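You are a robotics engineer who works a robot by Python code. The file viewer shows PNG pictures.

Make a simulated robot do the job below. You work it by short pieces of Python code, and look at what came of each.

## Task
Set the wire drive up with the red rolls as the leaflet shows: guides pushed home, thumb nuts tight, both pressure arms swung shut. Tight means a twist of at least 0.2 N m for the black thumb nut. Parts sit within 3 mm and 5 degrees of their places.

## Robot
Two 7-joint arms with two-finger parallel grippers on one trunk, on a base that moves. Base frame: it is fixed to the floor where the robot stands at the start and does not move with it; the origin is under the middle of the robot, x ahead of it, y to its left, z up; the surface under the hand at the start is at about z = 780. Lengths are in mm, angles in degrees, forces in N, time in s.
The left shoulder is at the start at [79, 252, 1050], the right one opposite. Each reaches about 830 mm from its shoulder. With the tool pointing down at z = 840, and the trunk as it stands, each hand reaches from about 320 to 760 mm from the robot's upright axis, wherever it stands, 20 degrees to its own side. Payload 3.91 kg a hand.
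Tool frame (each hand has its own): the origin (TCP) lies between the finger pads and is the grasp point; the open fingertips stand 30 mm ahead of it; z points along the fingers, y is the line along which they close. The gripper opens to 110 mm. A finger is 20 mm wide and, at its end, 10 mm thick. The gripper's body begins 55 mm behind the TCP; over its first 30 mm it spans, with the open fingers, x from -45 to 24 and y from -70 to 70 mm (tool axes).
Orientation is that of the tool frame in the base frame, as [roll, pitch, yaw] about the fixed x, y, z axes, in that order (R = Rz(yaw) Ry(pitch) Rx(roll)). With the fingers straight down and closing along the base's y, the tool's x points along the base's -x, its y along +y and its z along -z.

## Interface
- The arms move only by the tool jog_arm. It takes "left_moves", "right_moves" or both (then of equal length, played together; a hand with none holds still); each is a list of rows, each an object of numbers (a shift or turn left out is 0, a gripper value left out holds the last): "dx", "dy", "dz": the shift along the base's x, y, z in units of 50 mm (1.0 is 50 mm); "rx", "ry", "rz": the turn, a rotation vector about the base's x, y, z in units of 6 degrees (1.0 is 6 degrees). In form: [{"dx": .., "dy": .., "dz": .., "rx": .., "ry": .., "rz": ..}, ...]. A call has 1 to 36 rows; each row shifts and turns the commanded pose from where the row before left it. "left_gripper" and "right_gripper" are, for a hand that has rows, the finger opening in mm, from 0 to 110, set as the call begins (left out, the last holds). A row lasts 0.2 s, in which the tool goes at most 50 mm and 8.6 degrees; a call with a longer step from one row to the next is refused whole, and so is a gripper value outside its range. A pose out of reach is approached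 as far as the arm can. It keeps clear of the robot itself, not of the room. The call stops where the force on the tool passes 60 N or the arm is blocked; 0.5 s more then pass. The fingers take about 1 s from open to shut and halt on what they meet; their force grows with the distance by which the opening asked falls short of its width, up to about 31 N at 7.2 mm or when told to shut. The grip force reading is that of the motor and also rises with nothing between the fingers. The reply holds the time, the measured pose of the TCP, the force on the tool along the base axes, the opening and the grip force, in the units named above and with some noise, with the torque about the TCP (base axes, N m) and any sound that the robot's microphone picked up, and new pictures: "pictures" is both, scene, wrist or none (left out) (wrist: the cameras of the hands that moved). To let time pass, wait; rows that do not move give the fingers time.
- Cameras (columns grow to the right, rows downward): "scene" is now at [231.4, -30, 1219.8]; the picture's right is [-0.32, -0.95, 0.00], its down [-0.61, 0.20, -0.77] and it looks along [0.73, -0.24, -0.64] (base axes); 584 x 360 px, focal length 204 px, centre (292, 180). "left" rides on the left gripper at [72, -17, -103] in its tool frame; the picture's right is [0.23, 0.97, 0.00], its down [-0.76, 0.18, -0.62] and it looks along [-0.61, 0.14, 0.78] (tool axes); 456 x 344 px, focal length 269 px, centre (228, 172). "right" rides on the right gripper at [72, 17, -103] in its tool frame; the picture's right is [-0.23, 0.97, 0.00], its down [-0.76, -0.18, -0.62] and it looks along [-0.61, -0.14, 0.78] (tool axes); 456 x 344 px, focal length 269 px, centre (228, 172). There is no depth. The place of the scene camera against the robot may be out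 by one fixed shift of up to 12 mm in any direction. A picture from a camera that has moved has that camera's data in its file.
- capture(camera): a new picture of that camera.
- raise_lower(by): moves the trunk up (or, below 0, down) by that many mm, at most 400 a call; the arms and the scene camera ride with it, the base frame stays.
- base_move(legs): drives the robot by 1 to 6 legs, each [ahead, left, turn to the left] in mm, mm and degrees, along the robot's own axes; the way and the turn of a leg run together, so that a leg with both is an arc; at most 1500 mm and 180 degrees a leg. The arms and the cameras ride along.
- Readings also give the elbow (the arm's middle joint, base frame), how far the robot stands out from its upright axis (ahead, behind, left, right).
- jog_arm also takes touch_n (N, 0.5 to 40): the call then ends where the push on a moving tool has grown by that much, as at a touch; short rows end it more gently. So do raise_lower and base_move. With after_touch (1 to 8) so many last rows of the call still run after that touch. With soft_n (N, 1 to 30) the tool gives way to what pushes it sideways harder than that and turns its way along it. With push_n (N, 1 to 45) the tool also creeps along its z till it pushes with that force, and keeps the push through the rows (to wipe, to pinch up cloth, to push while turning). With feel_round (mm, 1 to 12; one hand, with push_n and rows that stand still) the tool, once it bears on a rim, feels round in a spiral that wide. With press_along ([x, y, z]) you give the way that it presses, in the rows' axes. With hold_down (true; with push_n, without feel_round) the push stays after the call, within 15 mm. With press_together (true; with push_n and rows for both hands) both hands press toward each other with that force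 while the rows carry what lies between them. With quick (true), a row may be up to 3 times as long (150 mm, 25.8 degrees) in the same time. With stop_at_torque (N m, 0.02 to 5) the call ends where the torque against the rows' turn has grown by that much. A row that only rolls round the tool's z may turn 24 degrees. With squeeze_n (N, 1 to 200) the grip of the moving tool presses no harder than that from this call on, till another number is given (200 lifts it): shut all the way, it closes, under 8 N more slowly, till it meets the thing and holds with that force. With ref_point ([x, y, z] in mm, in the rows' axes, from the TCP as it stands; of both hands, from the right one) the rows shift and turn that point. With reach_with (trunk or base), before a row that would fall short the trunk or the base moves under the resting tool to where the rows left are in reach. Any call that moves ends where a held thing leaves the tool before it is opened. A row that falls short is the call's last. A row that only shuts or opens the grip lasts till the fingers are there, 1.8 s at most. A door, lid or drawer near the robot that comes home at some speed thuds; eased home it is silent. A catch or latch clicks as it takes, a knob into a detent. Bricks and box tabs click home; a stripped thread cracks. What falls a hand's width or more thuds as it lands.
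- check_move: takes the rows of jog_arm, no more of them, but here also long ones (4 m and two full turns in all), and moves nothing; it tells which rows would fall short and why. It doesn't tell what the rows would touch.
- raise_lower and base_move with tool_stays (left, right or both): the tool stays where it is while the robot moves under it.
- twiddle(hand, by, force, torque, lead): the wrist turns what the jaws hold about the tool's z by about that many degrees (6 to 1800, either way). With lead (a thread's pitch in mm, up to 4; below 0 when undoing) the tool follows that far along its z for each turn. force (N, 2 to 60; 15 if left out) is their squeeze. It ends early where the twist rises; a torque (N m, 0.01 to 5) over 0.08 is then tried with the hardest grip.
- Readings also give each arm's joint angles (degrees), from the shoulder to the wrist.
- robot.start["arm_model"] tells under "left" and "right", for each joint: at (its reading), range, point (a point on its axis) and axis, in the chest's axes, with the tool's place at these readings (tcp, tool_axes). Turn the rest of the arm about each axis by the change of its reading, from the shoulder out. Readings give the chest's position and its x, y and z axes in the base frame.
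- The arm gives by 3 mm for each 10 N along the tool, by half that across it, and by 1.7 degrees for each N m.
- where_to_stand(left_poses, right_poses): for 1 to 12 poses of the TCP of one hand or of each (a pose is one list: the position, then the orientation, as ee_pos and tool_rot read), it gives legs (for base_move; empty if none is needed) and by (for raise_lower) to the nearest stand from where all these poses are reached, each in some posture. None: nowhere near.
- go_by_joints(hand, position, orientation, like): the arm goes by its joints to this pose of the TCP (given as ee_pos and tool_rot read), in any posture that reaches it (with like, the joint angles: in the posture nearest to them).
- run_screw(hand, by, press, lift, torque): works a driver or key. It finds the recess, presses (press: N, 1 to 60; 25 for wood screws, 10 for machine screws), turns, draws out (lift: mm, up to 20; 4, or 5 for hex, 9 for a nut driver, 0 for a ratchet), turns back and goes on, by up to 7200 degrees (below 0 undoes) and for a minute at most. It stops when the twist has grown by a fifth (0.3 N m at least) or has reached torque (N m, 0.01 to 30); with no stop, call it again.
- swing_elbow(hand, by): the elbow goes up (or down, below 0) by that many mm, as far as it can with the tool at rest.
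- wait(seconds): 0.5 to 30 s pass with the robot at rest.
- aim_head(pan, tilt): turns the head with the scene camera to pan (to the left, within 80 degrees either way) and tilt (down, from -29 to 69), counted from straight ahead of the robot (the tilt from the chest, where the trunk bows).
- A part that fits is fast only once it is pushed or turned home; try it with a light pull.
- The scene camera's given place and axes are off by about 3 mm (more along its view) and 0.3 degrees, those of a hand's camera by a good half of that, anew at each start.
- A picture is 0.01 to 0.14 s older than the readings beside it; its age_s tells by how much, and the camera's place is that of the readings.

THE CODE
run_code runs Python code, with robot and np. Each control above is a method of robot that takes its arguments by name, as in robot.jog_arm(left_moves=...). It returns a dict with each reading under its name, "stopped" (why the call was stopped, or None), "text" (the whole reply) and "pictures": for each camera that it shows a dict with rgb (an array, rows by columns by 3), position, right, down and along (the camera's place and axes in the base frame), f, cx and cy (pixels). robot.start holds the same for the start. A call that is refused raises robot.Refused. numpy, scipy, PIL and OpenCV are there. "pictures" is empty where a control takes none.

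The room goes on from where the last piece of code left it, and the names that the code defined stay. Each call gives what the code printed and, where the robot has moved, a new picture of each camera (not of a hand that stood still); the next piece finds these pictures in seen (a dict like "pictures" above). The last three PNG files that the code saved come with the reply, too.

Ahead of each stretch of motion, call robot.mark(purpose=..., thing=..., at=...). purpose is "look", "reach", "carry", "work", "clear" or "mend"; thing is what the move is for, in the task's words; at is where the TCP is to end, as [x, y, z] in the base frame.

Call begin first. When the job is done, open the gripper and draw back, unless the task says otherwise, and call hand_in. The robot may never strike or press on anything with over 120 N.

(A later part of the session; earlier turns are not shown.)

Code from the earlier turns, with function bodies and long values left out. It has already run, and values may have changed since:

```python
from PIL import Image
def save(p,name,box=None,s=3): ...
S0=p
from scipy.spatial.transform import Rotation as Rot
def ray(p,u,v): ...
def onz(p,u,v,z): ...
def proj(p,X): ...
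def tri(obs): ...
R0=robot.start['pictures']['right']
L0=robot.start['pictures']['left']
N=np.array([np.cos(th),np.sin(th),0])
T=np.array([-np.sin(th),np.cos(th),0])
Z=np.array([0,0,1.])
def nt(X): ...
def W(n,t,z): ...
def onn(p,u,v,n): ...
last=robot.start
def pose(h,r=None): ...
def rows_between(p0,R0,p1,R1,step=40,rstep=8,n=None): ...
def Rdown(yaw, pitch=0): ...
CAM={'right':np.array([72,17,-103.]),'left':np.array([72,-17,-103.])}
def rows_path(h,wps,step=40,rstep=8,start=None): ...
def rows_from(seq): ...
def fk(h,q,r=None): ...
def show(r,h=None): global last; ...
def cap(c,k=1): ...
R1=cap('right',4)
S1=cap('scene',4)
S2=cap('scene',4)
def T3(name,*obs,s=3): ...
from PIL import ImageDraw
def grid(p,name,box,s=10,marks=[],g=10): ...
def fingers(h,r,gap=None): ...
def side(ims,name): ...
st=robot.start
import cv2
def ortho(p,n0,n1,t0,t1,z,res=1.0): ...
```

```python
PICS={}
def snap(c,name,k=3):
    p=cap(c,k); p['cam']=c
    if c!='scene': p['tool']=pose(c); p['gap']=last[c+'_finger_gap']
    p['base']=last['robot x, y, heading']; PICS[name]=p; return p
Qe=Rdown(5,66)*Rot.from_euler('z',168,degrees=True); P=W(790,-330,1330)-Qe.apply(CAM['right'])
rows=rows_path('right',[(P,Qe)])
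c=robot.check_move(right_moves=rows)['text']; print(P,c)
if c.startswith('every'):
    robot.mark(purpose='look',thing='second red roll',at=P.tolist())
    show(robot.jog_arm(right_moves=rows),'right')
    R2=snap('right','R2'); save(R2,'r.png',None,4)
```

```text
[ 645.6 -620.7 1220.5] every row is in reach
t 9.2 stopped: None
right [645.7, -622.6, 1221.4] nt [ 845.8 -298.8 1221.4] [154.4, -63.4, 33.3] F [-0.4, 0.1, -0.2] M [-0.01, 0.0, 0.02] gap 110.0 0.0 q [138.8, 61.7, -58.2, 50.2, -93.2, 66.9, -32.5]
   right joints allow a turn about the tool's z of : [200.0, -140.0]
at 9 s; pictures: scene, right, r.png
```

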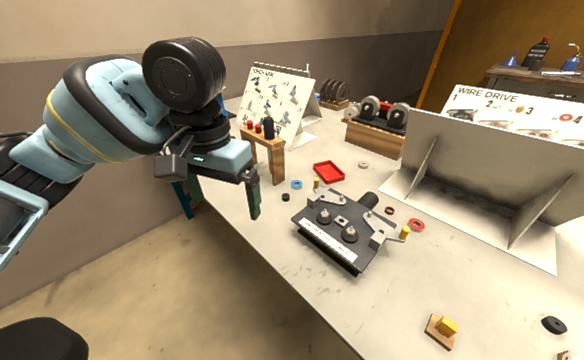

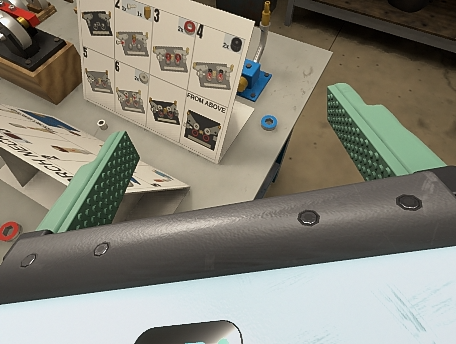

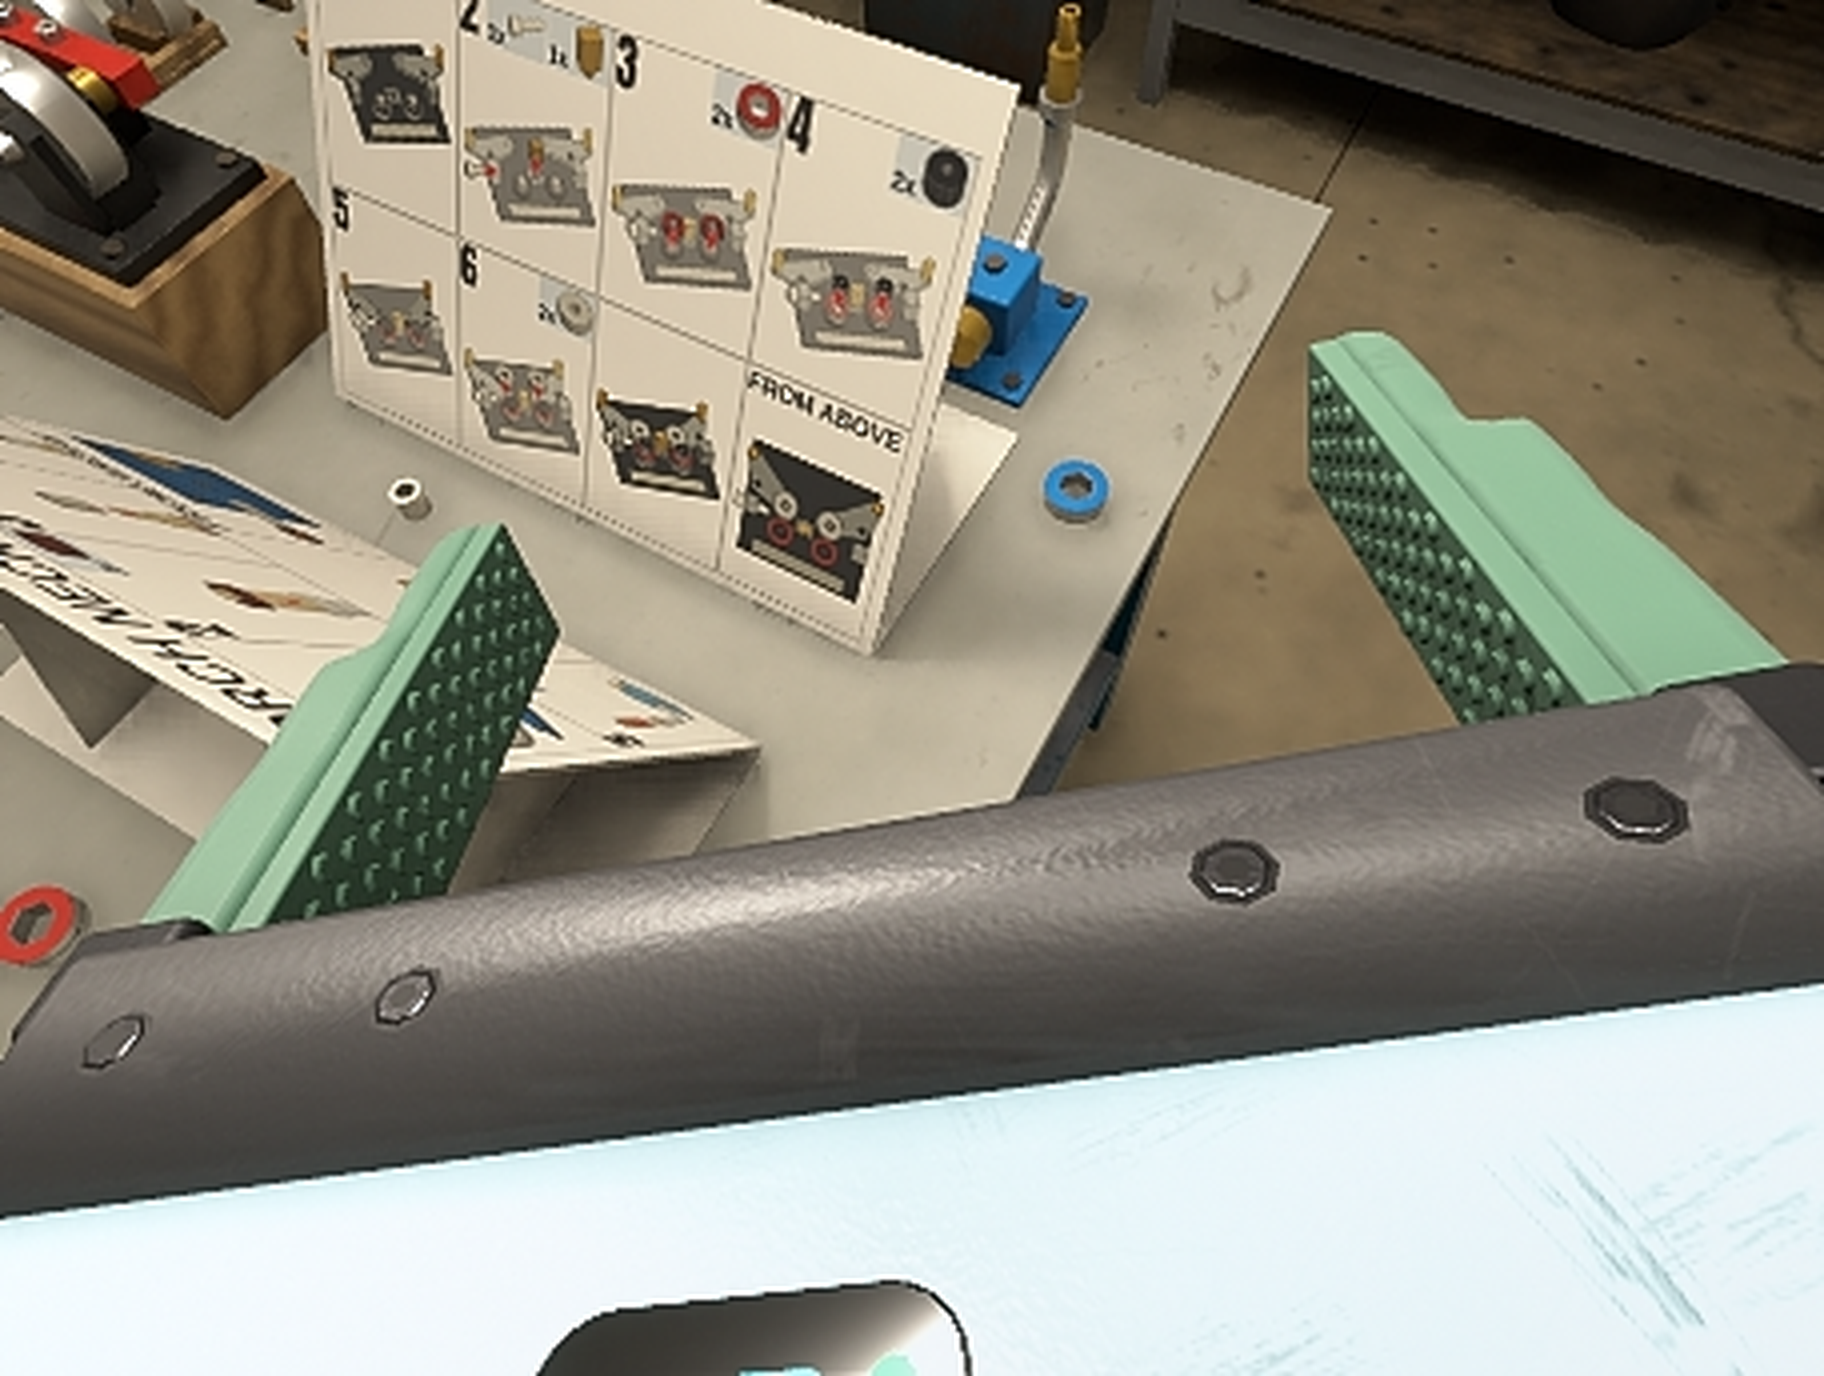

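```python
print('red seen',nt(onz(R2,8,231,792)))
for nme,p,c,r_ in [('S0',S0,'scene',None),('S1',S1,'scene',None),('S2',S2,'scene',None),('R0',R0,'right',st),('L0',L0,'left',st)]:
    p['cam']=c; p['base']=st['robot x, y, heading']; PICS[nme]=p
    if r_: p['tool']=pose(c,r_); p['gap']=110
def go(h,wps,grip=None,step=40,rstep=8,check=True,quiet=False,**kw):
    rows=rows_path(h,wps,step,rstep)
    if check:
        c=robot.check_move(**{h+'_moves':rows})['text']
        if not c.startswith('every'): raise Exception(c)
    if grip is not None: kw[h+'_gripper']=grip
    return show(robot.jog_arm(**{h+'_moves':rows},**kw),h)
P=W(540,-140,905)
robot.mark(purpose='reach',thing='inlet guide',at=P.tolist())
go('right',[(P,Rdown(-114.5))],grip=70)
R3=snap('right','R3'); save(R3,'r.png',None,4)
```

```text
red seen [694.2 142.1 792. ]
t 12.0 stopped: None
right [432.9, -349.0, 902.1] nt [ 538.7 -138.1  902.1] [179.8, 0.3, 65.4] F [-0.6, 0.3, -1.0] M [-0.04, -0.04, 0.03] gap 69.9 0.2 q [120.2, 71.7, -79.0, 120.8, -86.7, 97.7, -16.3]
   right joints allow a turn about the tool's z of : [180.0, -150.0]
at 12 s; pictures: scene, right, r.png
```

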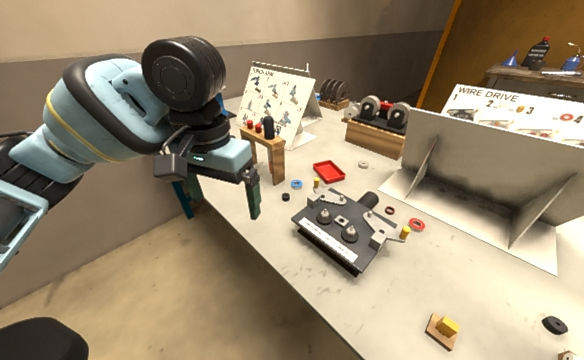

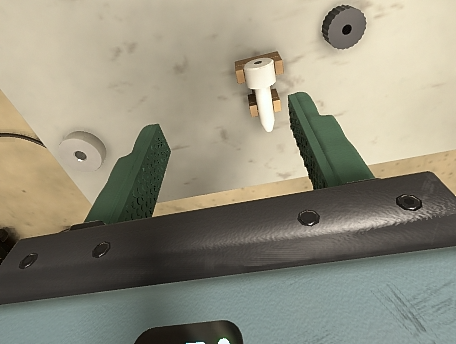

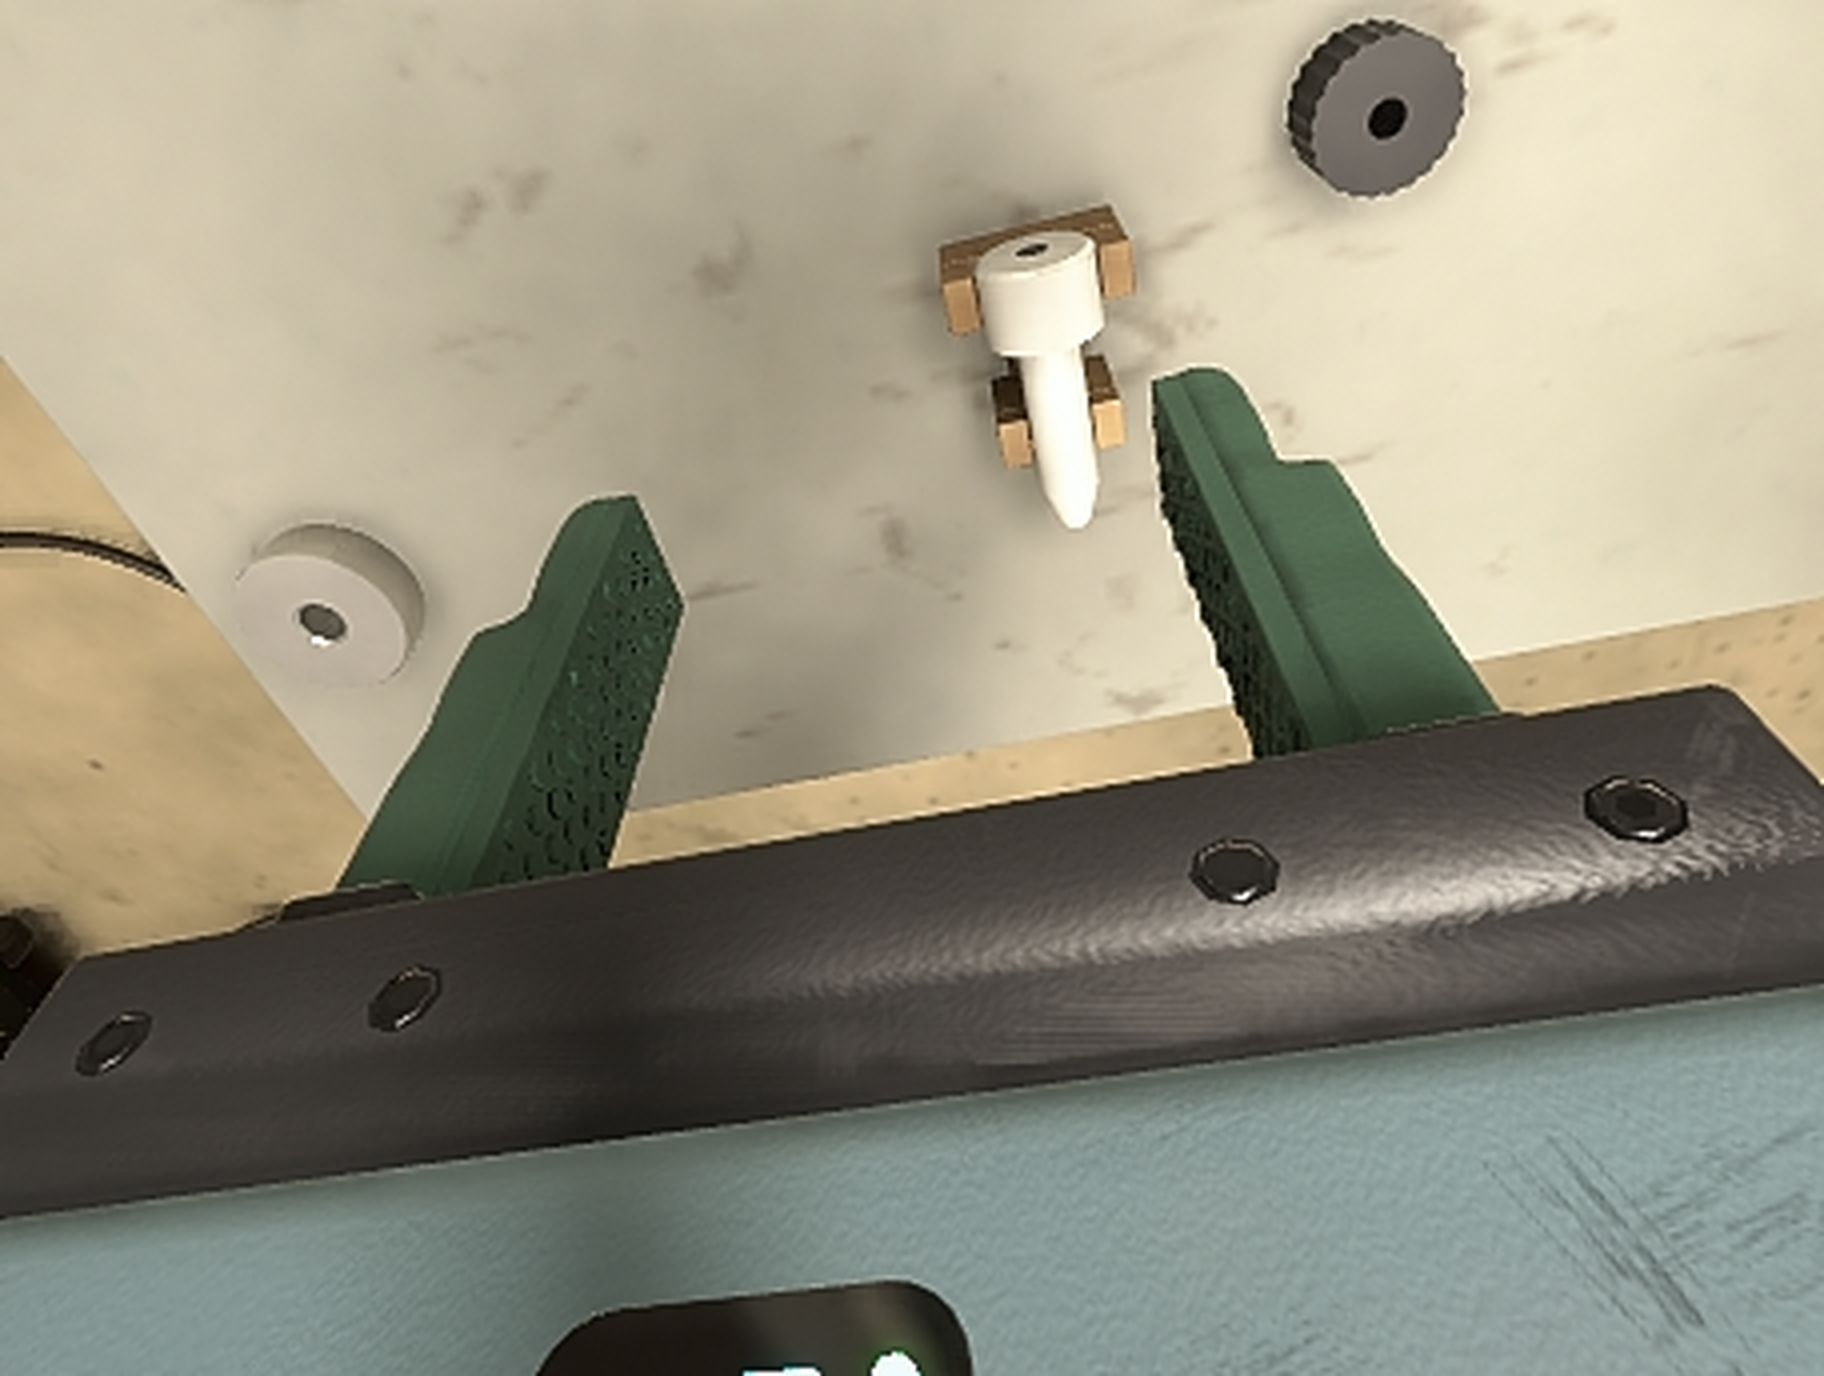

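```python
rs=[robot.capture(camera='right') for _ in range(12)]
print(rs[0].keys())
print(np.std([r['pictures']['right']['position'] for r in rs],0)*10,np.std([r['pictures']['right']['along'] for r in rs],0)*573)
if 'right_ee_pos' in rs[0]:
    for r in rs[:4]:
        p,Q=pose('right',r); c=r['pictures']['right']; print(Q.inv().apply(c['position']-p),Q.inv().apply(c['along'])*1000)
side([grid(R3,None,(225,45,305,140),10),grid(R3,None,(315,0,375,60),10)],'a.png')
side([grid(R3,None,(55,115,180,180),10),grid(R0,None,(65,0,115,45),10)],'b.png')
```

```text
dict_keys(['stopped', 'text', 'taken', 'pictures'])
[0. 0. 0.] [0. 0. 0.]
at 12 s; pictures: a.png, b.png
```

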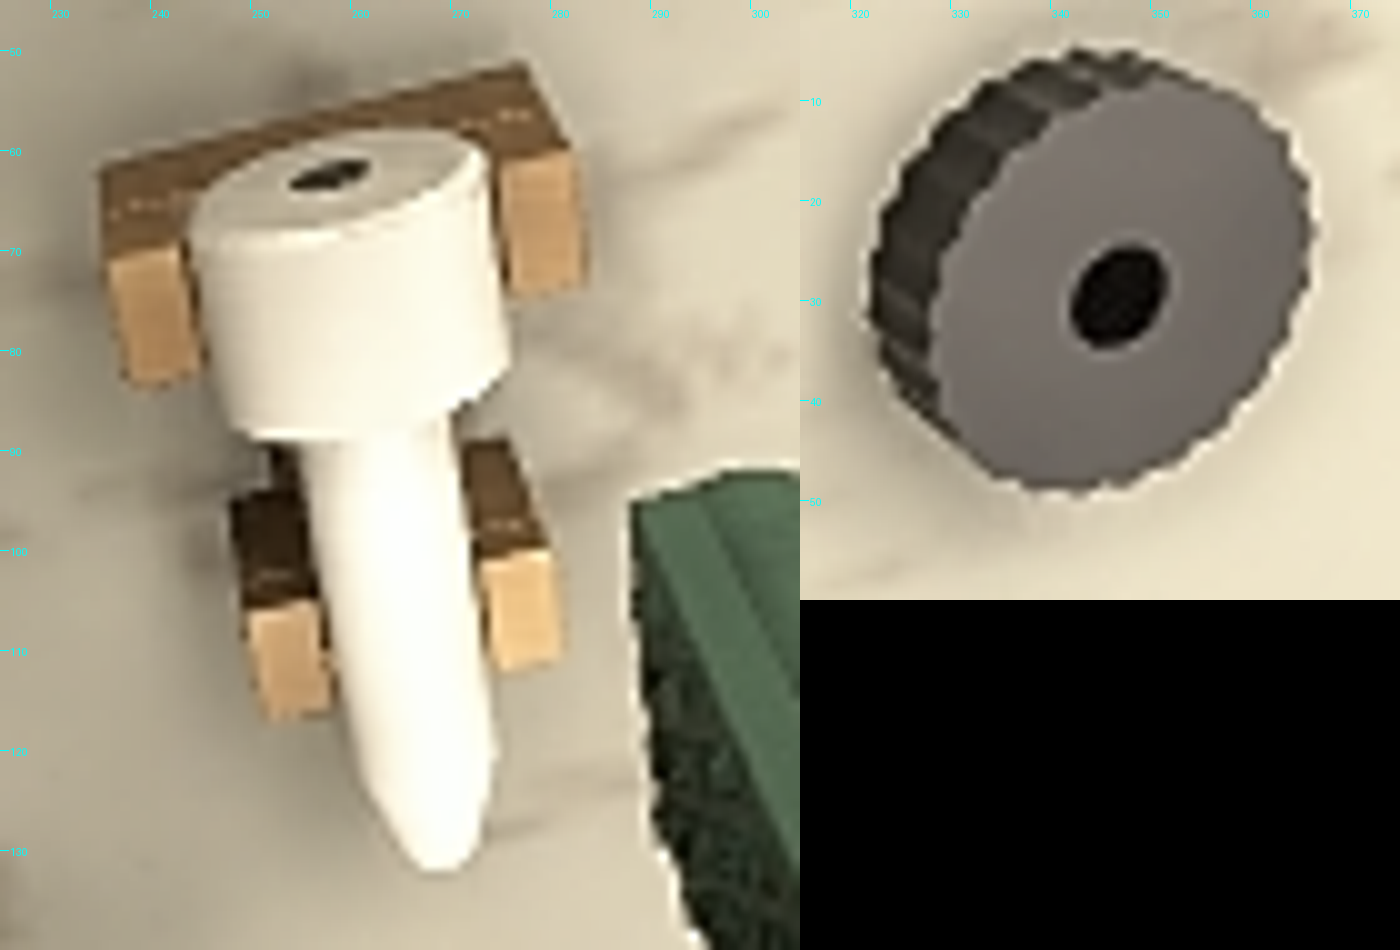

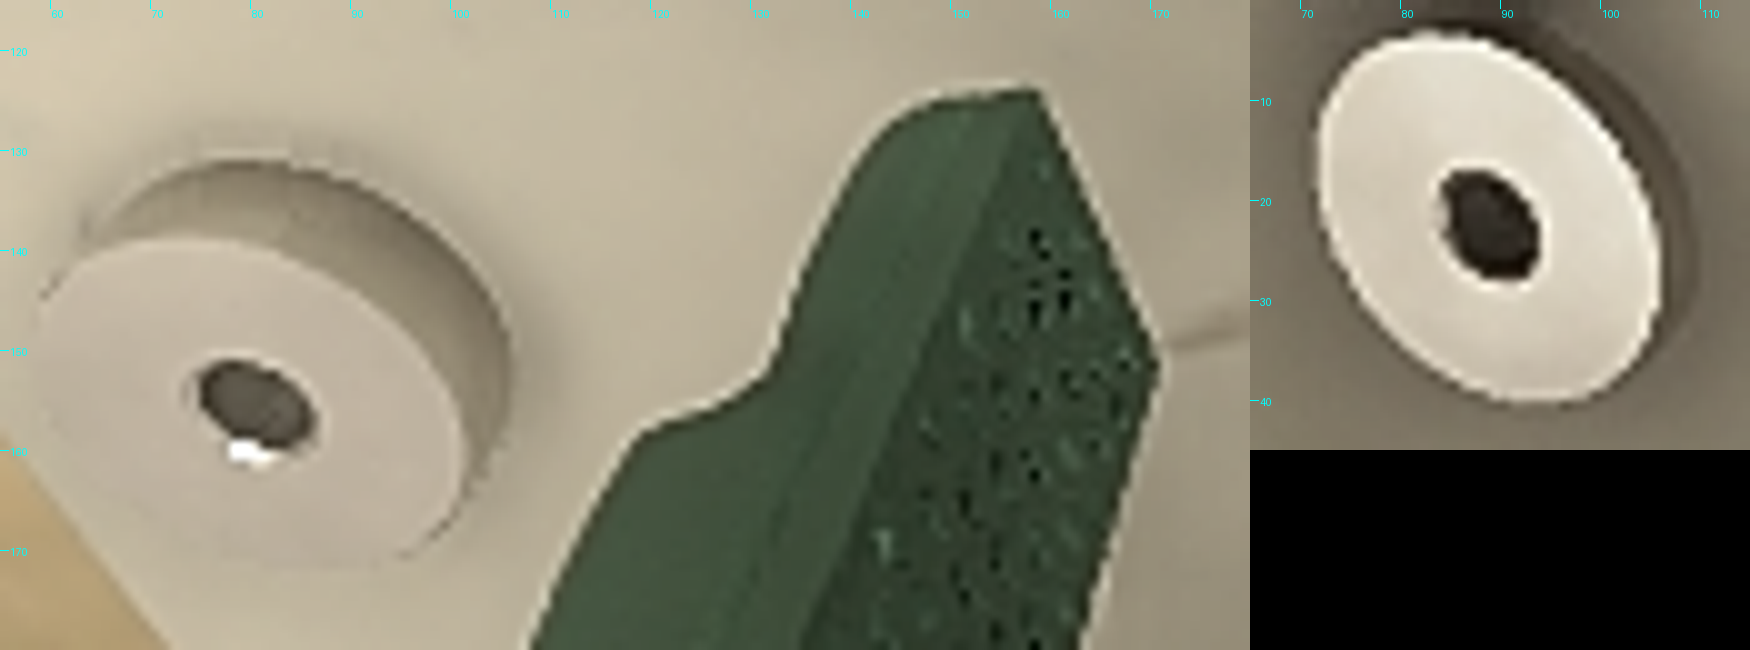

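```python
from scipy.optimize import least_squares
R1['cam']='right'; R1['base']=st['robot x, y, heading']; PICS['R1']=R1
# nominal mounts
def mount(p):
    P,Q=p['tool']; return Q.inv().apply(p['position']-P),Q.inv().as_matrix()@np.array([p['right'],p['down'],p['along']]).T
for k in ('R0','R2','R3','L0'): m=mount(PICS[k]); print(k,m[0],(m[1]*1000).T.ravel())
def orth(M): U,_,V=np.linalg.svd(M); return U@V
def setmounts():
    global MOUNT; MOUNT={}
    for h in ('left','right'):
        ms=[mount(p) for p in PICS.values() if p['cam']==h and 'tool' in p]
        MOUNT[h]=(np.median([m[0] for m in ms],0),orth(np.mean([m[1] for m in ms],0)))
setmounts()
CAL={c:np.zeros(8) for c in ('left','right','scene')}; CAL['shift']=np.zeros(3)
def cc(p,cal=None):
    cal=cal or CAL
    if isinstance(p,str): p=PICS[p]
    c=cal[p['cam']]; M=orth(np.array([p['right'],p['down'],p['along']]).T); q=dict(p)
    q['position']=p['position']+M@c[:3]
    if p['cam']=='scene': q['position']=q['position']+Rot.from_euler('z',p['base'][2],degrees=True).apply(cal['shift'])
    M=M@Rot.from_rotvec(c[3:6],degrees=True).as_matrix(); q['right'],q['down'],q['along']=M.T
    q['f']=p['f']*(1+c[6]/100); q['k']=c[7]/100
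    return q
def proj(p,X):
    d=np.array(X,float)-p['position']; a=d@p['along']; x=(d@p['right'])/a; y=(d@p['down'])/a; s=1+p.get('k',0)*(x*x+y*y)
    return np.stack([p['cx']+p['f']*x*s,p['cy']+p['f']*y*s],-1)
def ray(p,u,v):
    x0,y0=(u-p['cx'])/p['f'],(v-p['cy'])/p['f']; x,y=x0,y0
    for _ in range(8): s=1+p.get('k',0)*(x*x+y*y); x,y=x0/s,y0/s
    d=p['along']+p['right']*x+p['down']*y
    return np.array(p['position'],float),d/np.linalg.norm(d)
def toolcam(h):
    m=MOUNT[h]; return dict(cam=h,position=m[0],right=m[1][:,0],down=m[1][:,1],along=m[1][:,2],f=R0['f'],cx=228.,cy=172.)
FING=[('right',110,1,-1,126.3,131),('right',110,-1,-1,139.8,157.5),('right',110,1,1,327.2,86.3),('right',110,-1,1,327.2,119.5),
('right',69.9,1,-1,159,123.6),('right',69.9,-1,-1,171,151.2),('right',69.9,1,1,288,95.2),
('left',109.8,1,1,331.5,133),('left',109.8,-1,1,317.8,160),('left',109.8,1,-1,128,88.3),('left',109.8,-1,-1,128,121.5)]
OBS={'nutR':[('R3',347,29.5),('R0',137.3,182),('S1',375,209.7),('S2',557,323.3)],
'grey1':[('R3',80.3,155.8),('R0',88.8,22.6),('S1',432,312)],
'ghead':[('R3',258,62.3),('S1',383.5,227)],
'gtip':[('R3',268.6,131),('R0',94.3,149),('S1',408,228.8)],
'cr0':[('R3',235,62),('R0',134.5,137.2),('S1',383.3,239)],
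'brass':[('R0',235,128),('S1',324.6,248.8),('S2',449.3,321.7)],
'bush':[('R1',171.5,175.7),('R2',100.7,122.3)],
'leafBR':[('R1',342.5,166),('R2',219,163)],
'leafTR':[('R2',254.7,21.5),('S0',371.8,66.3)],
'red1':[('R2',7.8,231),('S1',284.5,187.8),('S2',417,223.7)],
'plFL':[('L0',137,148.5),('S1',162.3,244.5),('S2',291.3,218.7)],
'woodFL':[('R0',250.8,107.7),('S1',314.1,264.7),('S2',425,329)]}
PRI=dict(hand=np.array([1.8,1.8,2.5,.2,.2,.2,.3,.5]),scene=np.array([3,3,4,.3,.3,.3,.3,.5]))
def ba(verbose=True):
    global CAL,PT,FG
    names=list(OBS); X0=[tri([(cc(k),u,v) for k,u,v in OBS[n]])[0] for n in names]
    def unpack(x): return dict(left=x[0:8],right=x[8:16],scene=x[16:24],shift=x[24:27]),x[27:30],x[30:].reshape(-1,3)
    def res(x):
        cal,fg,X=unpack(x); r=[cal['left']/PRI['hand'],cal['right']/PRI['hand'],cal['scene']/PRI['scene'],cal['shift']/6,fg/[.7,1,1]]
        tc={h:cc(toolcam(h),cal) for h in ('left','right')}
        for h,g,sx,sy,u,v in FING: r.append((proj(tc[h],[sx*(10+fg[0]),sy*(g/2+fg[1]),30+fg[2]])-[u,v])/.4)
        cams={k:cc(k,cal) for k in {o[0] for n in names for o in OBS[n]}}
        for n,Xi in zip(names,X):
            for k,u,v in OBS[n]: r.append((proj(cams[k],Xi)-[u,v])/.4)
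        return np.concatenate(r)
    s=least_squares(res,np.concatenate([CAL['left'],CAL['right'],CAL['scene'],CAL['shift'],np.zeros(3),np.ravel(X0)]),loss='soft_l1',f_scale=2)
    CAL,FG,X=unpack(s.x); PT=dict(zip(names,X)); sd=unpack(np.sqrt(np.diag(np.linalg.inv(s.jac.T@s.jac))))
    for k in CAL: print(k,np.round(CAL[k],2).tolist(),'+-',np.round(sd[0][k],2).tolist())
    print('fingers',FG,'cost',s.cost,[np.round(proj(cc(toolcam(h)),[sx*(10+FG[0]),sy*(g/2+FG[1]),30+FG[2]])-[u,v],1).tolist() for h,g,sx,sy,u,v in FING])
    for i,n in enumerate(names):
        if verbose is True or n in verbose: print(n,nt(PT[n]),'+-',sd[2][i],[(k,np.round(proj(cc(k),PT[n])-[u,v],1).tolist()) for k,u,v in OBS[n]])
ba()
PRI['hand'][6:]=[1.5,5]; PRI['scene'][6:]=[1.5,5]
ba()
```

```text
R0 [  70.2   15.9 -105.8] [-229.   973.4   -1.1 -761.2 -179.7 -623.  -606.8 -141.8  782.2]
R2 [  72.9   17.3 -103. ] [-226.   974.1    1.6 -761.2 -175.6 -624.3 -607.8 -142.2  781.3]
R3 [  73.    17.1 -104.4] [-225.4  974.3    1.9 -763.4 -175.4 -621.6 -605.3 -141.6  783.3]
L0 [  72.5  -15.7 -104. ] [ 225.7  974.2    0.8 -761.3  176.9 -623.9 -607.8  140.2  781.5]
left [-2.46, -0.68, 1.9, 0.03, -0.1, -0.22, 0.04, 0.0] +- [0.6, 0.68, 0.96, 0.18, 0.2, 0.11, 0.3, 0.5]
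right [0.61, 1.43, 0.45, 0.08, 0.29, 0.26, 0.09, 0.16] +- [0.32, 0.63, 1.06, 0.12, 0.1, 0.08, 0.29, 0.45]
scene [-2.07, -1.45, 1.14, 0.06, -0.04, -0.27, 0.06, -0.08] +- [1.86, 2.57, 2.59, 0.17, 0.19, 0.11, 0.28, 0.21]
shift [-1.17, -5.15, 2.19] +- [1.57, 1.74, 3.43]
fingers [-0.5  1.  -0.1] cost 15.15104167297455 [[-0.4, -0.2], [0.3, -0.0], [0.0, 0.3], [0.1, -0.1], [-0.1, -0.0], [0.1, -0.0], [-0.1, 0.1], [0.4, -0.0], [-0.5, -0.3], [0.0, 0.2], [-0.0, 0.1]]
nutR [ 630.1 -124.1  797.5] +- [0.8 0.9 2.1] [('R3', [0.0, -0.0]), ('R0', [0.1, -0.1]), ('S1', [0.3, 0.1]), ('S2', [0.0, -0.1])]
grey1 [ 386.4 -179.   794.7] +- [0.6 0.4 1.2] [('R3', [0.1, 0.1]), ('R0', [0.3, -0.1]), ('S1', [0.2, -0.2])]
ghead [ 565.2 -129.   806.3] +- [0.4 0.7 2.1] [('R3', [0.0, 0.0]), ('S1', [-0.0, 0.0])]
gtip [ 565.  -186.9  806.7] +- [0.4 0.8 1.5] [('R3', [0.1, 0.2]), ('R0', [0.1, 0.0]), ('S1', [-0.3, 0.3])]
cr0 [ 548.3 -132.3  780.8] +- [0.3 0.5 1.6] [('R3', [-0.0, -0.1]), ('R0', [-0.1, -0.1]), ('S1', [0.2, -0.1])]
brass [480.8  20.  817.6] +- [1.6 0.9 3.2] [('R0', [-0.0, 0.2]), ('S1', [-0.2, 0.1]), ('S2', [-0.0, 0.2])]
bush [1001.1  151.8  800.8] +- [1.5 1.  2.6] [('R1', [-0.0, 0.3]), ('R2', [0.2, -0.3])]
leafBR [1045.7 -159.2  784.9] +- [1.3 1.2 2.1] [('R1', [0.0, -0.6]), ('R2', [-0.2, 0.7])]
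leafTR [1191.7 -158.  1045.3] +- [3.5 1.  2.2] [('R2', [0.0, 0.0]), ('S0', [-0.0, -0.0])]
red1 [698.6 139.  791.8] +- [1.5 1.1 1.8] [('R2', [0.0, 0.0]), ('S1', [0.0, 0.0]), ('S2', [-0.0, -0.0])]
plFL [442.9 368.1 833.8] +- [2.5 0.9 3.3] [('L0', [-0.0, 0.1]), ('S1', [0.2, 0.1]), ('S2', [-0.3, -0.0])]
woodFL [459.1  40.3 786. ] +- [1.5 0.8 3.6] [('R0', [-0.1, -0.2]), ('S1', [-0.2, -0.2]), ('S2', [0.1, -0.0])]
left [-2.45, -0.67, 1.1, 0.03, -0.09, -0.23, 0.47, -0.2] +- [0.61, 0.69, 1.89, 0.18, 0.19, 0.11, 1.16, 4.06]
right [0.83, 1.47, -0.63, 0.09, 0.21, 0.24, 0.57, 0.59] +- [0.39, 0.64, 1.65, 0.13, 0.13, 0.08, 0.73, 1.0]
scene [-2.17, -1.12, 0.66, 0.07, -0.04, -0.29, 0.26, -0.11] +- [1.95, 2.64, 3.31, 0.17, 0.19, 0.11, 0.63, 0.24]
shift [-0.81, -5.81, 1.86] +- [1.65, 1.9, 3.54]
fingers [-0.4  1.1 -0.1] cost 14.505571253390475 [[-0.4, -0.2], [0.4, -0.0], [-0.0, 0.3], [0.1, -0.1], [-0.1, 0.0], [0.0, -0.0], [-0.1, 0.1], [0.4, -0.0], [-0.5, -0.3], [0.0, 0.2], [-0.1, 0.1]]
nutR [ 629.8 -124.1  797.8] +- [0.9 0.9 2.1] [('R3', [0.0, -0.0]), ('R0', [0.1, -0.1]), ('S1', [0.3, 0.1]), ('S2', [0.0, -0.1])]
grey1 [ 386.7 -178.8  795.1] +- [0.8 0.4 1.3] [('R3', [0.0, 0.0]), ('R0', [0.2, -0.2]), ('S1', [0.1, -0.2])]
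ghead [ 565.1 -128.8  806.6] +- [0.4 0.7 2.1] [('R3', [0.0, 0.0]), ('S1', [-0.0, 0.0])]
gtip [ 564.9 -186.7  807. ] +- [0.4 0.9 1.6] [('R3', [0.1, 0.2]), ('R0', [0.1, 0.0]), ('S1', [-0.3, 0.3])]
cr0 [ 548.2 -132.2  781.2] +- [0.3 0.5 1.7] [('R3', [-0.0, -0.1]), ('R0', [-0.1, -0.1]), ('S1', [0.2, -0.1])]
brass [481.   19.7 817.6] +- [1.7 1.  3.4] [('R0', [-0.0, 0.2]), ('S1', [-0.2, 0.1]), ('S2', [-0.0, 0.2])]
bush [1001.6  152.3  799.5] +- [1.6 1.1 3. ] [('R1', [-0.0, 0.3]), ('R2', [0.2, -0.4])]
leafBR [1046.1 -158.3  783.9] +- [1.6 1.4 2.5] [('R1', [0.0, -0.5]), ('R2', [-0.2, 0.6])]
leafTR [1191.  -157.7 1044.6] +- [3.9 1.2 2.5] [('R2', [0.0, 0.0]), ('S0', [-0.0, -0.1])]
red1 [699.6 138.7 790.9] +- [1.8 1.4 2.1] [('R2', [0.0, 0.0]), ('S1', [-0.0, -0.0]), ('S2', [0.0, -0.0])]
plFL [444.1 368.4 832.1] +- [2.8 1.1 3.7] [('L0', [-0.0, 0.1]), ('S1', [0.2, 0.1]), ('S2', [-0.3, -0.0])]
woodFL [459.5  39.9 785.8] +- [1.7 1.  3.9] [('R0', [-0.1, -0.2]), ('S1', [-0.2, -0.2]), ('S2', [0.1, -0.0])]
at 12 s; pictures: none, as the robot has not moved
```

```python
PRI['hand'][6:]=[.3,.5]; PRI['scene'][6:]=[.3,.5]
r=show(robot.wait(seconds=0.5))
for h in ('right','left'):
    p=cap(h); p['tool']=pose(h); m=mount(p); print(h,p['position'],m[0],(m[1]*1000).T.ravel())
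print(R3['position'], W(540,-140,905))
print(rs[0]['text'],rs[0]['taken'])
```

```text
t 12.5 stopped: None
left [435.3, 233.1, 990.1] nt [299.4 392.6 990.1] [180.0, 0.0, -179.9] F [0.0, 0.3, 0.1] M [-0.01, 0.02, 0.0] gap 109.8 0.1 q [117.9, 48.6, -59.3, 118.4, 100.4, -115.2, 71.3]
right [433.3, -349.0, 902.3] nt [ 539.  -137.9  902.3] [179.9, 0.2, 65.4] F [-0.5, 0.1, 1.2] M [-0.01, 0.01, 0.03] gap 69.9 0.1 q [120.2, 71.8, -79.0, 120.7, -86.6, 97.7, -16.4]
   left_mean force : [0.19, -0.27, -0.09]
   right_mean force : [0.41, 0.22, 0.2]
right [ 479.6 -289.8 1005.6] [  72.7   17.6 -103.5] [-225.3  974.3    1.1 -763.5 -175.7 -621.5 -605.3 -140.8  783.4]
left [ 362.7  217.4 1094.1] [  72.6  -15.6 -104. ] [ 225.6  974.2    0.8 -761.2  176.8 -624.  -607.9  140.1  781.5]
[ 478.7 -289.1 1006.2] [ 433.3 -351.3  905. ]
taken
at 12 s; pictures: scene
```

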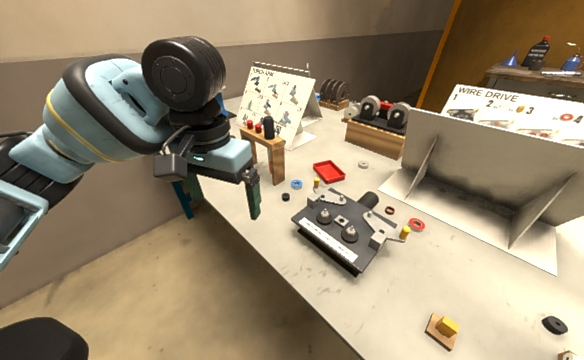

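```python
R3b=snap('right','R3b')
a=np.asarray(R3['rgb'],np.float32).mean(2); b=np.asarray(R3b['rgb'],np.float32).mean(2)
def shift_between(a,b,box):
    x0,y0,x1,y1=box; w=np.eye(2,3,dtype=np.float32)
    _,w=cv2.findTransformECC(np.ascontiguousarray(a[y0:y1,x0:x1]),np.ascontiguousarray(b[y0:y1,x0:x1]),w,cv2.MOTION_TRANSLATION); return np.round(w[:,2],2).tolist()
print(shift_between(a,b,(225,45,285,135)),shift_between(a,b,(315,0,375,60)))
Q1=Rdown(-20,62)*Rot.from_euler('z',168,degrees=True); P1=W(825,30,1240)-Q1.apply(CAM['right']); print('cmd1',P1)
c2=P1+np.array([645.6,-620.7,1220.5])-[816.8,-331.7,1127.8]; print('cmd2',c2,'meas',[645.7,-622.6,1221.4])
c3=c2+W(540,-140,905)-[645.7,-622.6,1221.4]; print('cmd3',c3)
```

```text
[0.23000000417232513, 0.44999998807907104] [0.23999999463558197, 0.4399999976158142]
cmd1 [ 816.6 -332.5 1126.3]
cmd2 [ 645.4 -621.5 1219. ] meas [645.7, -622.6, 1221.4]
cmd3 [ 433.  -350.2  902.6]
at 12 s; pictures: none, as the robot has not moved
```

```python
def viatool(p):
    P,Q=p['tool']; m=MOUNT[p['cam']]; q=dict(p); q['position']=P+Q.apply(m[0]); q['right'],q['down'],q['along']=(Q.as_matrix()@m[1]).T; return q
for n in ('ghead','nutR'):
    print(np.round(proj(cc(R3b),PT[n])-proj(cc(R3),PT[n]),2).tolist(),np.round(proj(cc(viatool(R3b)),PT[n])-proj(cc(viatool(R3)),PT[n]),2).tolist())
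ba([])
c=cc(R3)
print('cradle base',nt(onz(c,235,62,780.5)),nt(onz(c,277.6,51.3,780.5)))
def ont(p,u,v,t):
    o,d=ray(p,u,v); return o+d*(t-o@T)/(d@T)
tb=nt(onz(c,235,62,780.5))[1]; tb2=nt(onz(c,277.6,51.3,780.5))[1]
print('cheek top',nt(ont(c,236,70.8,tb)),nt(ont(c,282,59.8,tb2)),'seam',nt(ont(c,236,66.5,tb)),nt(ont(c,279,56,tb2)))
print('face',nt(ont(c,258,62.3,-129)),[nt(ont(c,u,v,-129)) for u,v in [(244,67),(273.8,60.5),(259,68),(257,58.5)]])
def circ(C,r,ax=Z,n=40):
    ax=np.array(ax,float); a=np.cross(ax,[.3,.5,.1]); a/=np.linalg.norm(a); b=np.cross(ax,a)
    return np.array([C+r*(np.cos(t)*a+np.sin(t)*b) for t in np.linspace(0,2*np.pi,n)])
def box(n0,n1,t0,t1,z0,z1):
    f=lambda z:np.array([W(n0,t0,z),W(n1,t0,z),W(n1,t1,z),W(n0,t1,z),W(n0,t0,z)])
    return [f(z0),f(z1)]+[np.array([a,b]) for a,b in zip(f(z0),f(z1))]
M=[circ(W(565.2,-129,806.3),11,T),circ(W(565.2,-145,806.3),11,T),circ(W(565.2,-176,806.3),6,T),circ(W(565.2,-187,806.3),2.5,T)]+box(548.3,553.3,-142.3,-132.3,780.8,801)+box(577,582,-142.3,-132.3,780.8,801)
side([grid(c,None,(225,45,305,140),10,M),grid(cc(S1),None,(372,212,415,245),20,M)],'a.png')
```

```text
[-1.17, 0.74] [-0.22, 0.46]
[-0.98, 0.75] [-0.32, 0.59]
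left [-2.46, -0.68, 1.9, 0.03, -0.1, -0.22, 0.04, 0.0] +- [0.6, 0.68, 0.96, 0.18, 0.2, 0.11, 0.3, 0.5]
right [0.61, 1.43, 0.45, 0.08, 0.29, 0.26, 0.09, 0.16] +- [0.32, 0.63, 1.06, 0.12, 0.1, 0.08, 0.29, 0.45]
scene [-2.07, -1.45, 1.14, 0.06, -0.04, -0.27, 0.06, -0.08] +- [1.86, 2.57, 2.59, 0.17, 0.19, 0.11, 0.28, 0.21]
shift [-1.17, -5.15, 2.19] +- [1.57, 1.74, 3.43]
fingers [-0.5  1.  -0.1] cost 15.151041672780313 [[-0.4, -0.2], [0.3, -0.0], [0.0, 0.3], [0.1, -0.1], [-0.1, -0.0], [0.1, -0.0], [-0.1, 0.1], [0.4, -0.0], [-0.5, -0.3], [0.0, 0.2], [-0.0, 0.1]]
cradle base [ 548.3 -132.5  780.5] [ 582.9 -132.3  780.5]
cheek top [ 548.4 -132.5  802.2] [ 582.7 -132.3  802.9] seam [ 548.7 -132.5  792.3] [ 582.1 -132.3  792.8]
face [ 565.2 -129.   806.2] [array([ 554.8, -129. ,  809.1]), array([ 576. , -129. ,  810.5]), array([ 564.7, -129. ,  818.6]), array([ 565.4, -129. ,  797. ])]
at 12 s; pictures: a.png
```

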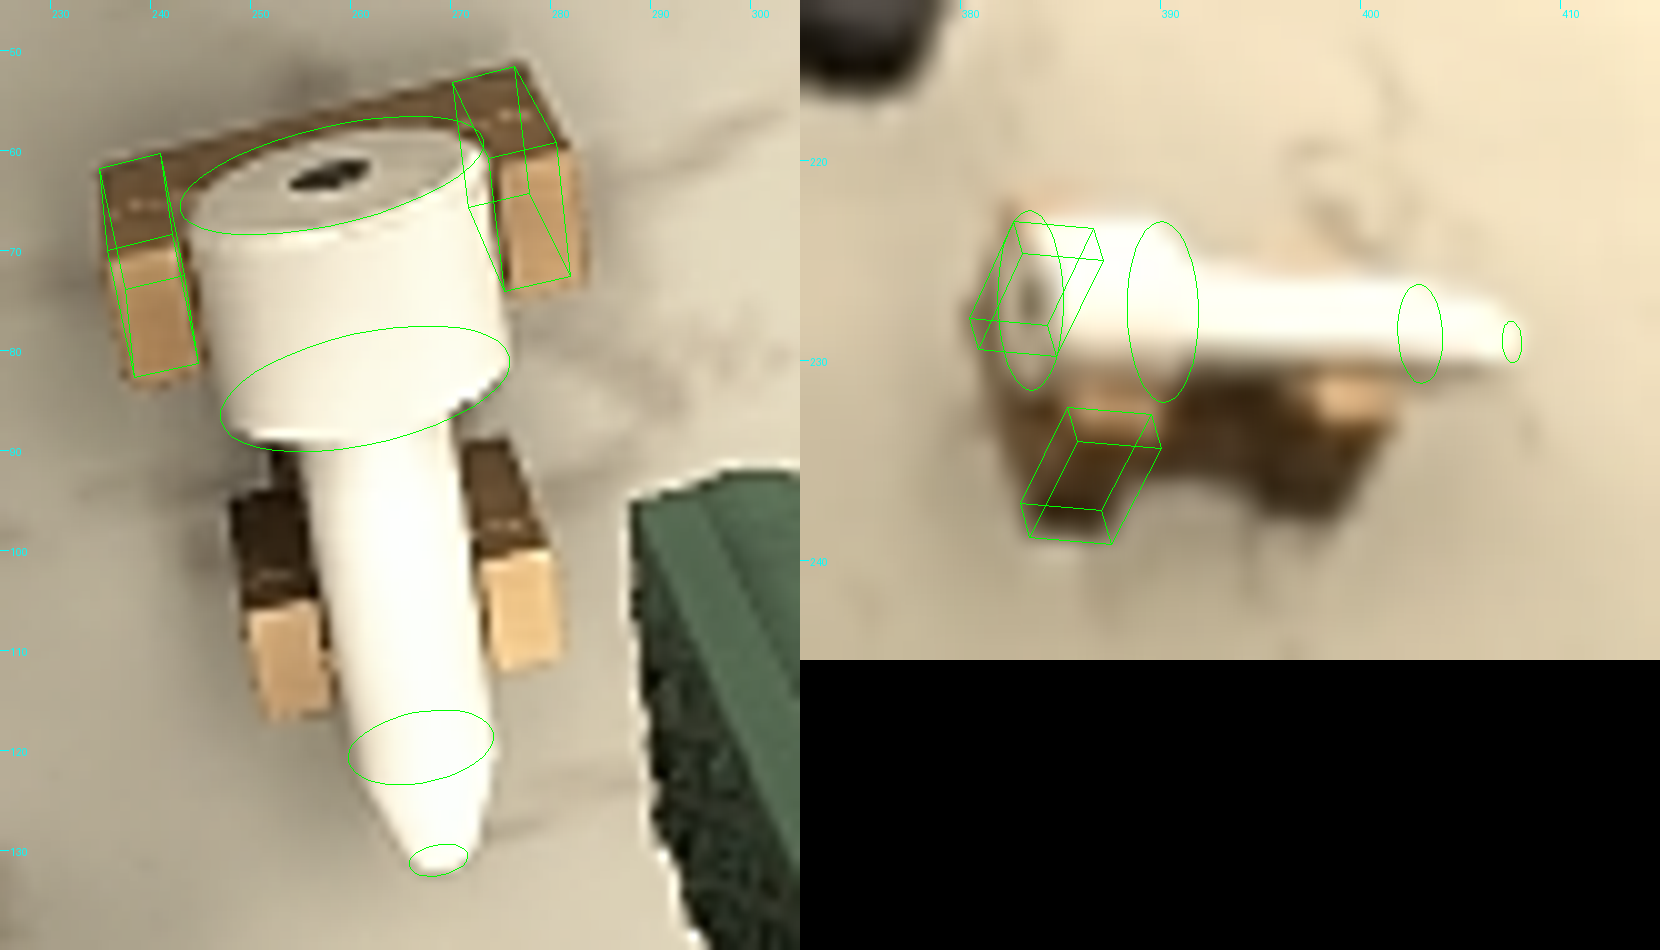

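```python
R1['tool']=(np.array([817.1,-331.2,1128.3]),Rot.from_euler('xyz',[159.2,-59.8,3.9],degrees=True))
MOUNT['right']=(np.array([72,17,-103.]),MOUNT['right'][1]); MOUNT['left']=(np.array([72,-17,-103.]),MOUNT['left'][1])
for k,p in PICS.items():
    if p['cam']!='scene': p['given']=p['position'].copy(); p.update(viatool(p))
def snap(c,name,k=3):
    p=cap(c,k); p['cam']=c
    if c!='scene':
        p['tool']=pose(c); p['gap']=last[c+'_finger_gap']; p['given']=p['position'].copy(); p.update(viatool(p))
    p['base']=last['robot x, y, heading']; p['read']=last; PICS[name]=p; return p
ba(['ghead','gtip','cr0','nutR','grey1'])
P=W(nt(PT['ghead'])[0],nt(PT['ghead'])[1]-4,850)
robot.mark(purpose='reach',thing='inlet guide',at=P.tolist())
go('right',[(P,Rdown(-114.5))],grip=29,step=20); print(nt(P))
R4=snap('right','R4'); grid(R4,'r.png',(160,70,300,210),9)
```

```text
left [-1.28, -0.08, 1.04, 0.1, -0.02, -0.19, 0.02, -0.0] +- [0.57, 0.69, 0.96, 0.19, 0.19, 0.11, 0.3, 0.5]
right [0.89, 1.08, -1.15, -0.12, 0.15, 0.26, -0.01, -0.0] +- [0.3, 0.62, 1.06, 0.13, 0.09, 0.08, 0.28, 0.45]
scene [-1.59, -1.67, 0.78, 0.09, -0.04, -0.18, 0.06, 0.0] +- [1.84, 2.6, 2.59, 0.17, 0.19, 0.11, 0.28, 0.21]
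shift [-4.0, -3.3, 3.61] +- [1.56, 1.77, 3.49]
fingers [-0.5  1.  -0.1] cost 12.919795779468132 [[-0.4, -0.1], [0.4, -0.1], [0.0, 0.3], [0.1, -0.1], [-0.1, 0.0], [0.1, -0.1], [-0.1, 0.0], [0.4, -0.1], [-0.5, -0.2], [0.0, 0.2], [-0.1, 0.1]]
nutR [ 631.1 -125.9  794.3] +- [0.8 0.9 2.1] [('R3', [0.0, -0.0]), ('R0', [0.0, -0.1]), ('S1', [0.2, 0.1]), ('S2', [0.1, -0.2])]
grey1 [ 384.4 -180.3  793.3] +- [0.6 0.4 1.2] [('R3', [0.1, 0.1]), ('R0', [0.2, -0.2]), ('S1', [0.2, -0.3])]
ghead [ 565.3 -130.5  803.7] +- [0.4 0.7 2.1] [('R3', [0.0, 0.0]), ('S1', [-0.1, 0.0])]
gtip [ 564.9 -189.   804.5] +- [0.4 0.8 1.5] [('R3', [0.0, 0.1]), ('R0', [-0.0, 0.1]), ('S1', [-0.3, 0.2])]
cr0 [ 548.1 -133.9  778. ] +- [0.3 0.5 1.6] [('R3', [-0.0, -0.1]), ('R0', [-0.2, -0.1]), ('S1', [0.2, -0.1])]
t 13.4 stopped: None
right [458.9, -358.5, 849.9] nt [ 566.2 -135.9  849.9] [-180.0, -0.1, 65.5] F [-0.5, -1.1, 0.1] M [-0.02, 0.0, 0.0] gap 28.7 0.0 q [114.2, 69.8, -81.5, 115.2, -92.6, 91.5, -20.4]
   right joints allow a turn about the tool's z of : [190.0, -150.0]
[ 565.3 -134.5  850. ]
at 13 s; pictures: scene, right, r.png
```

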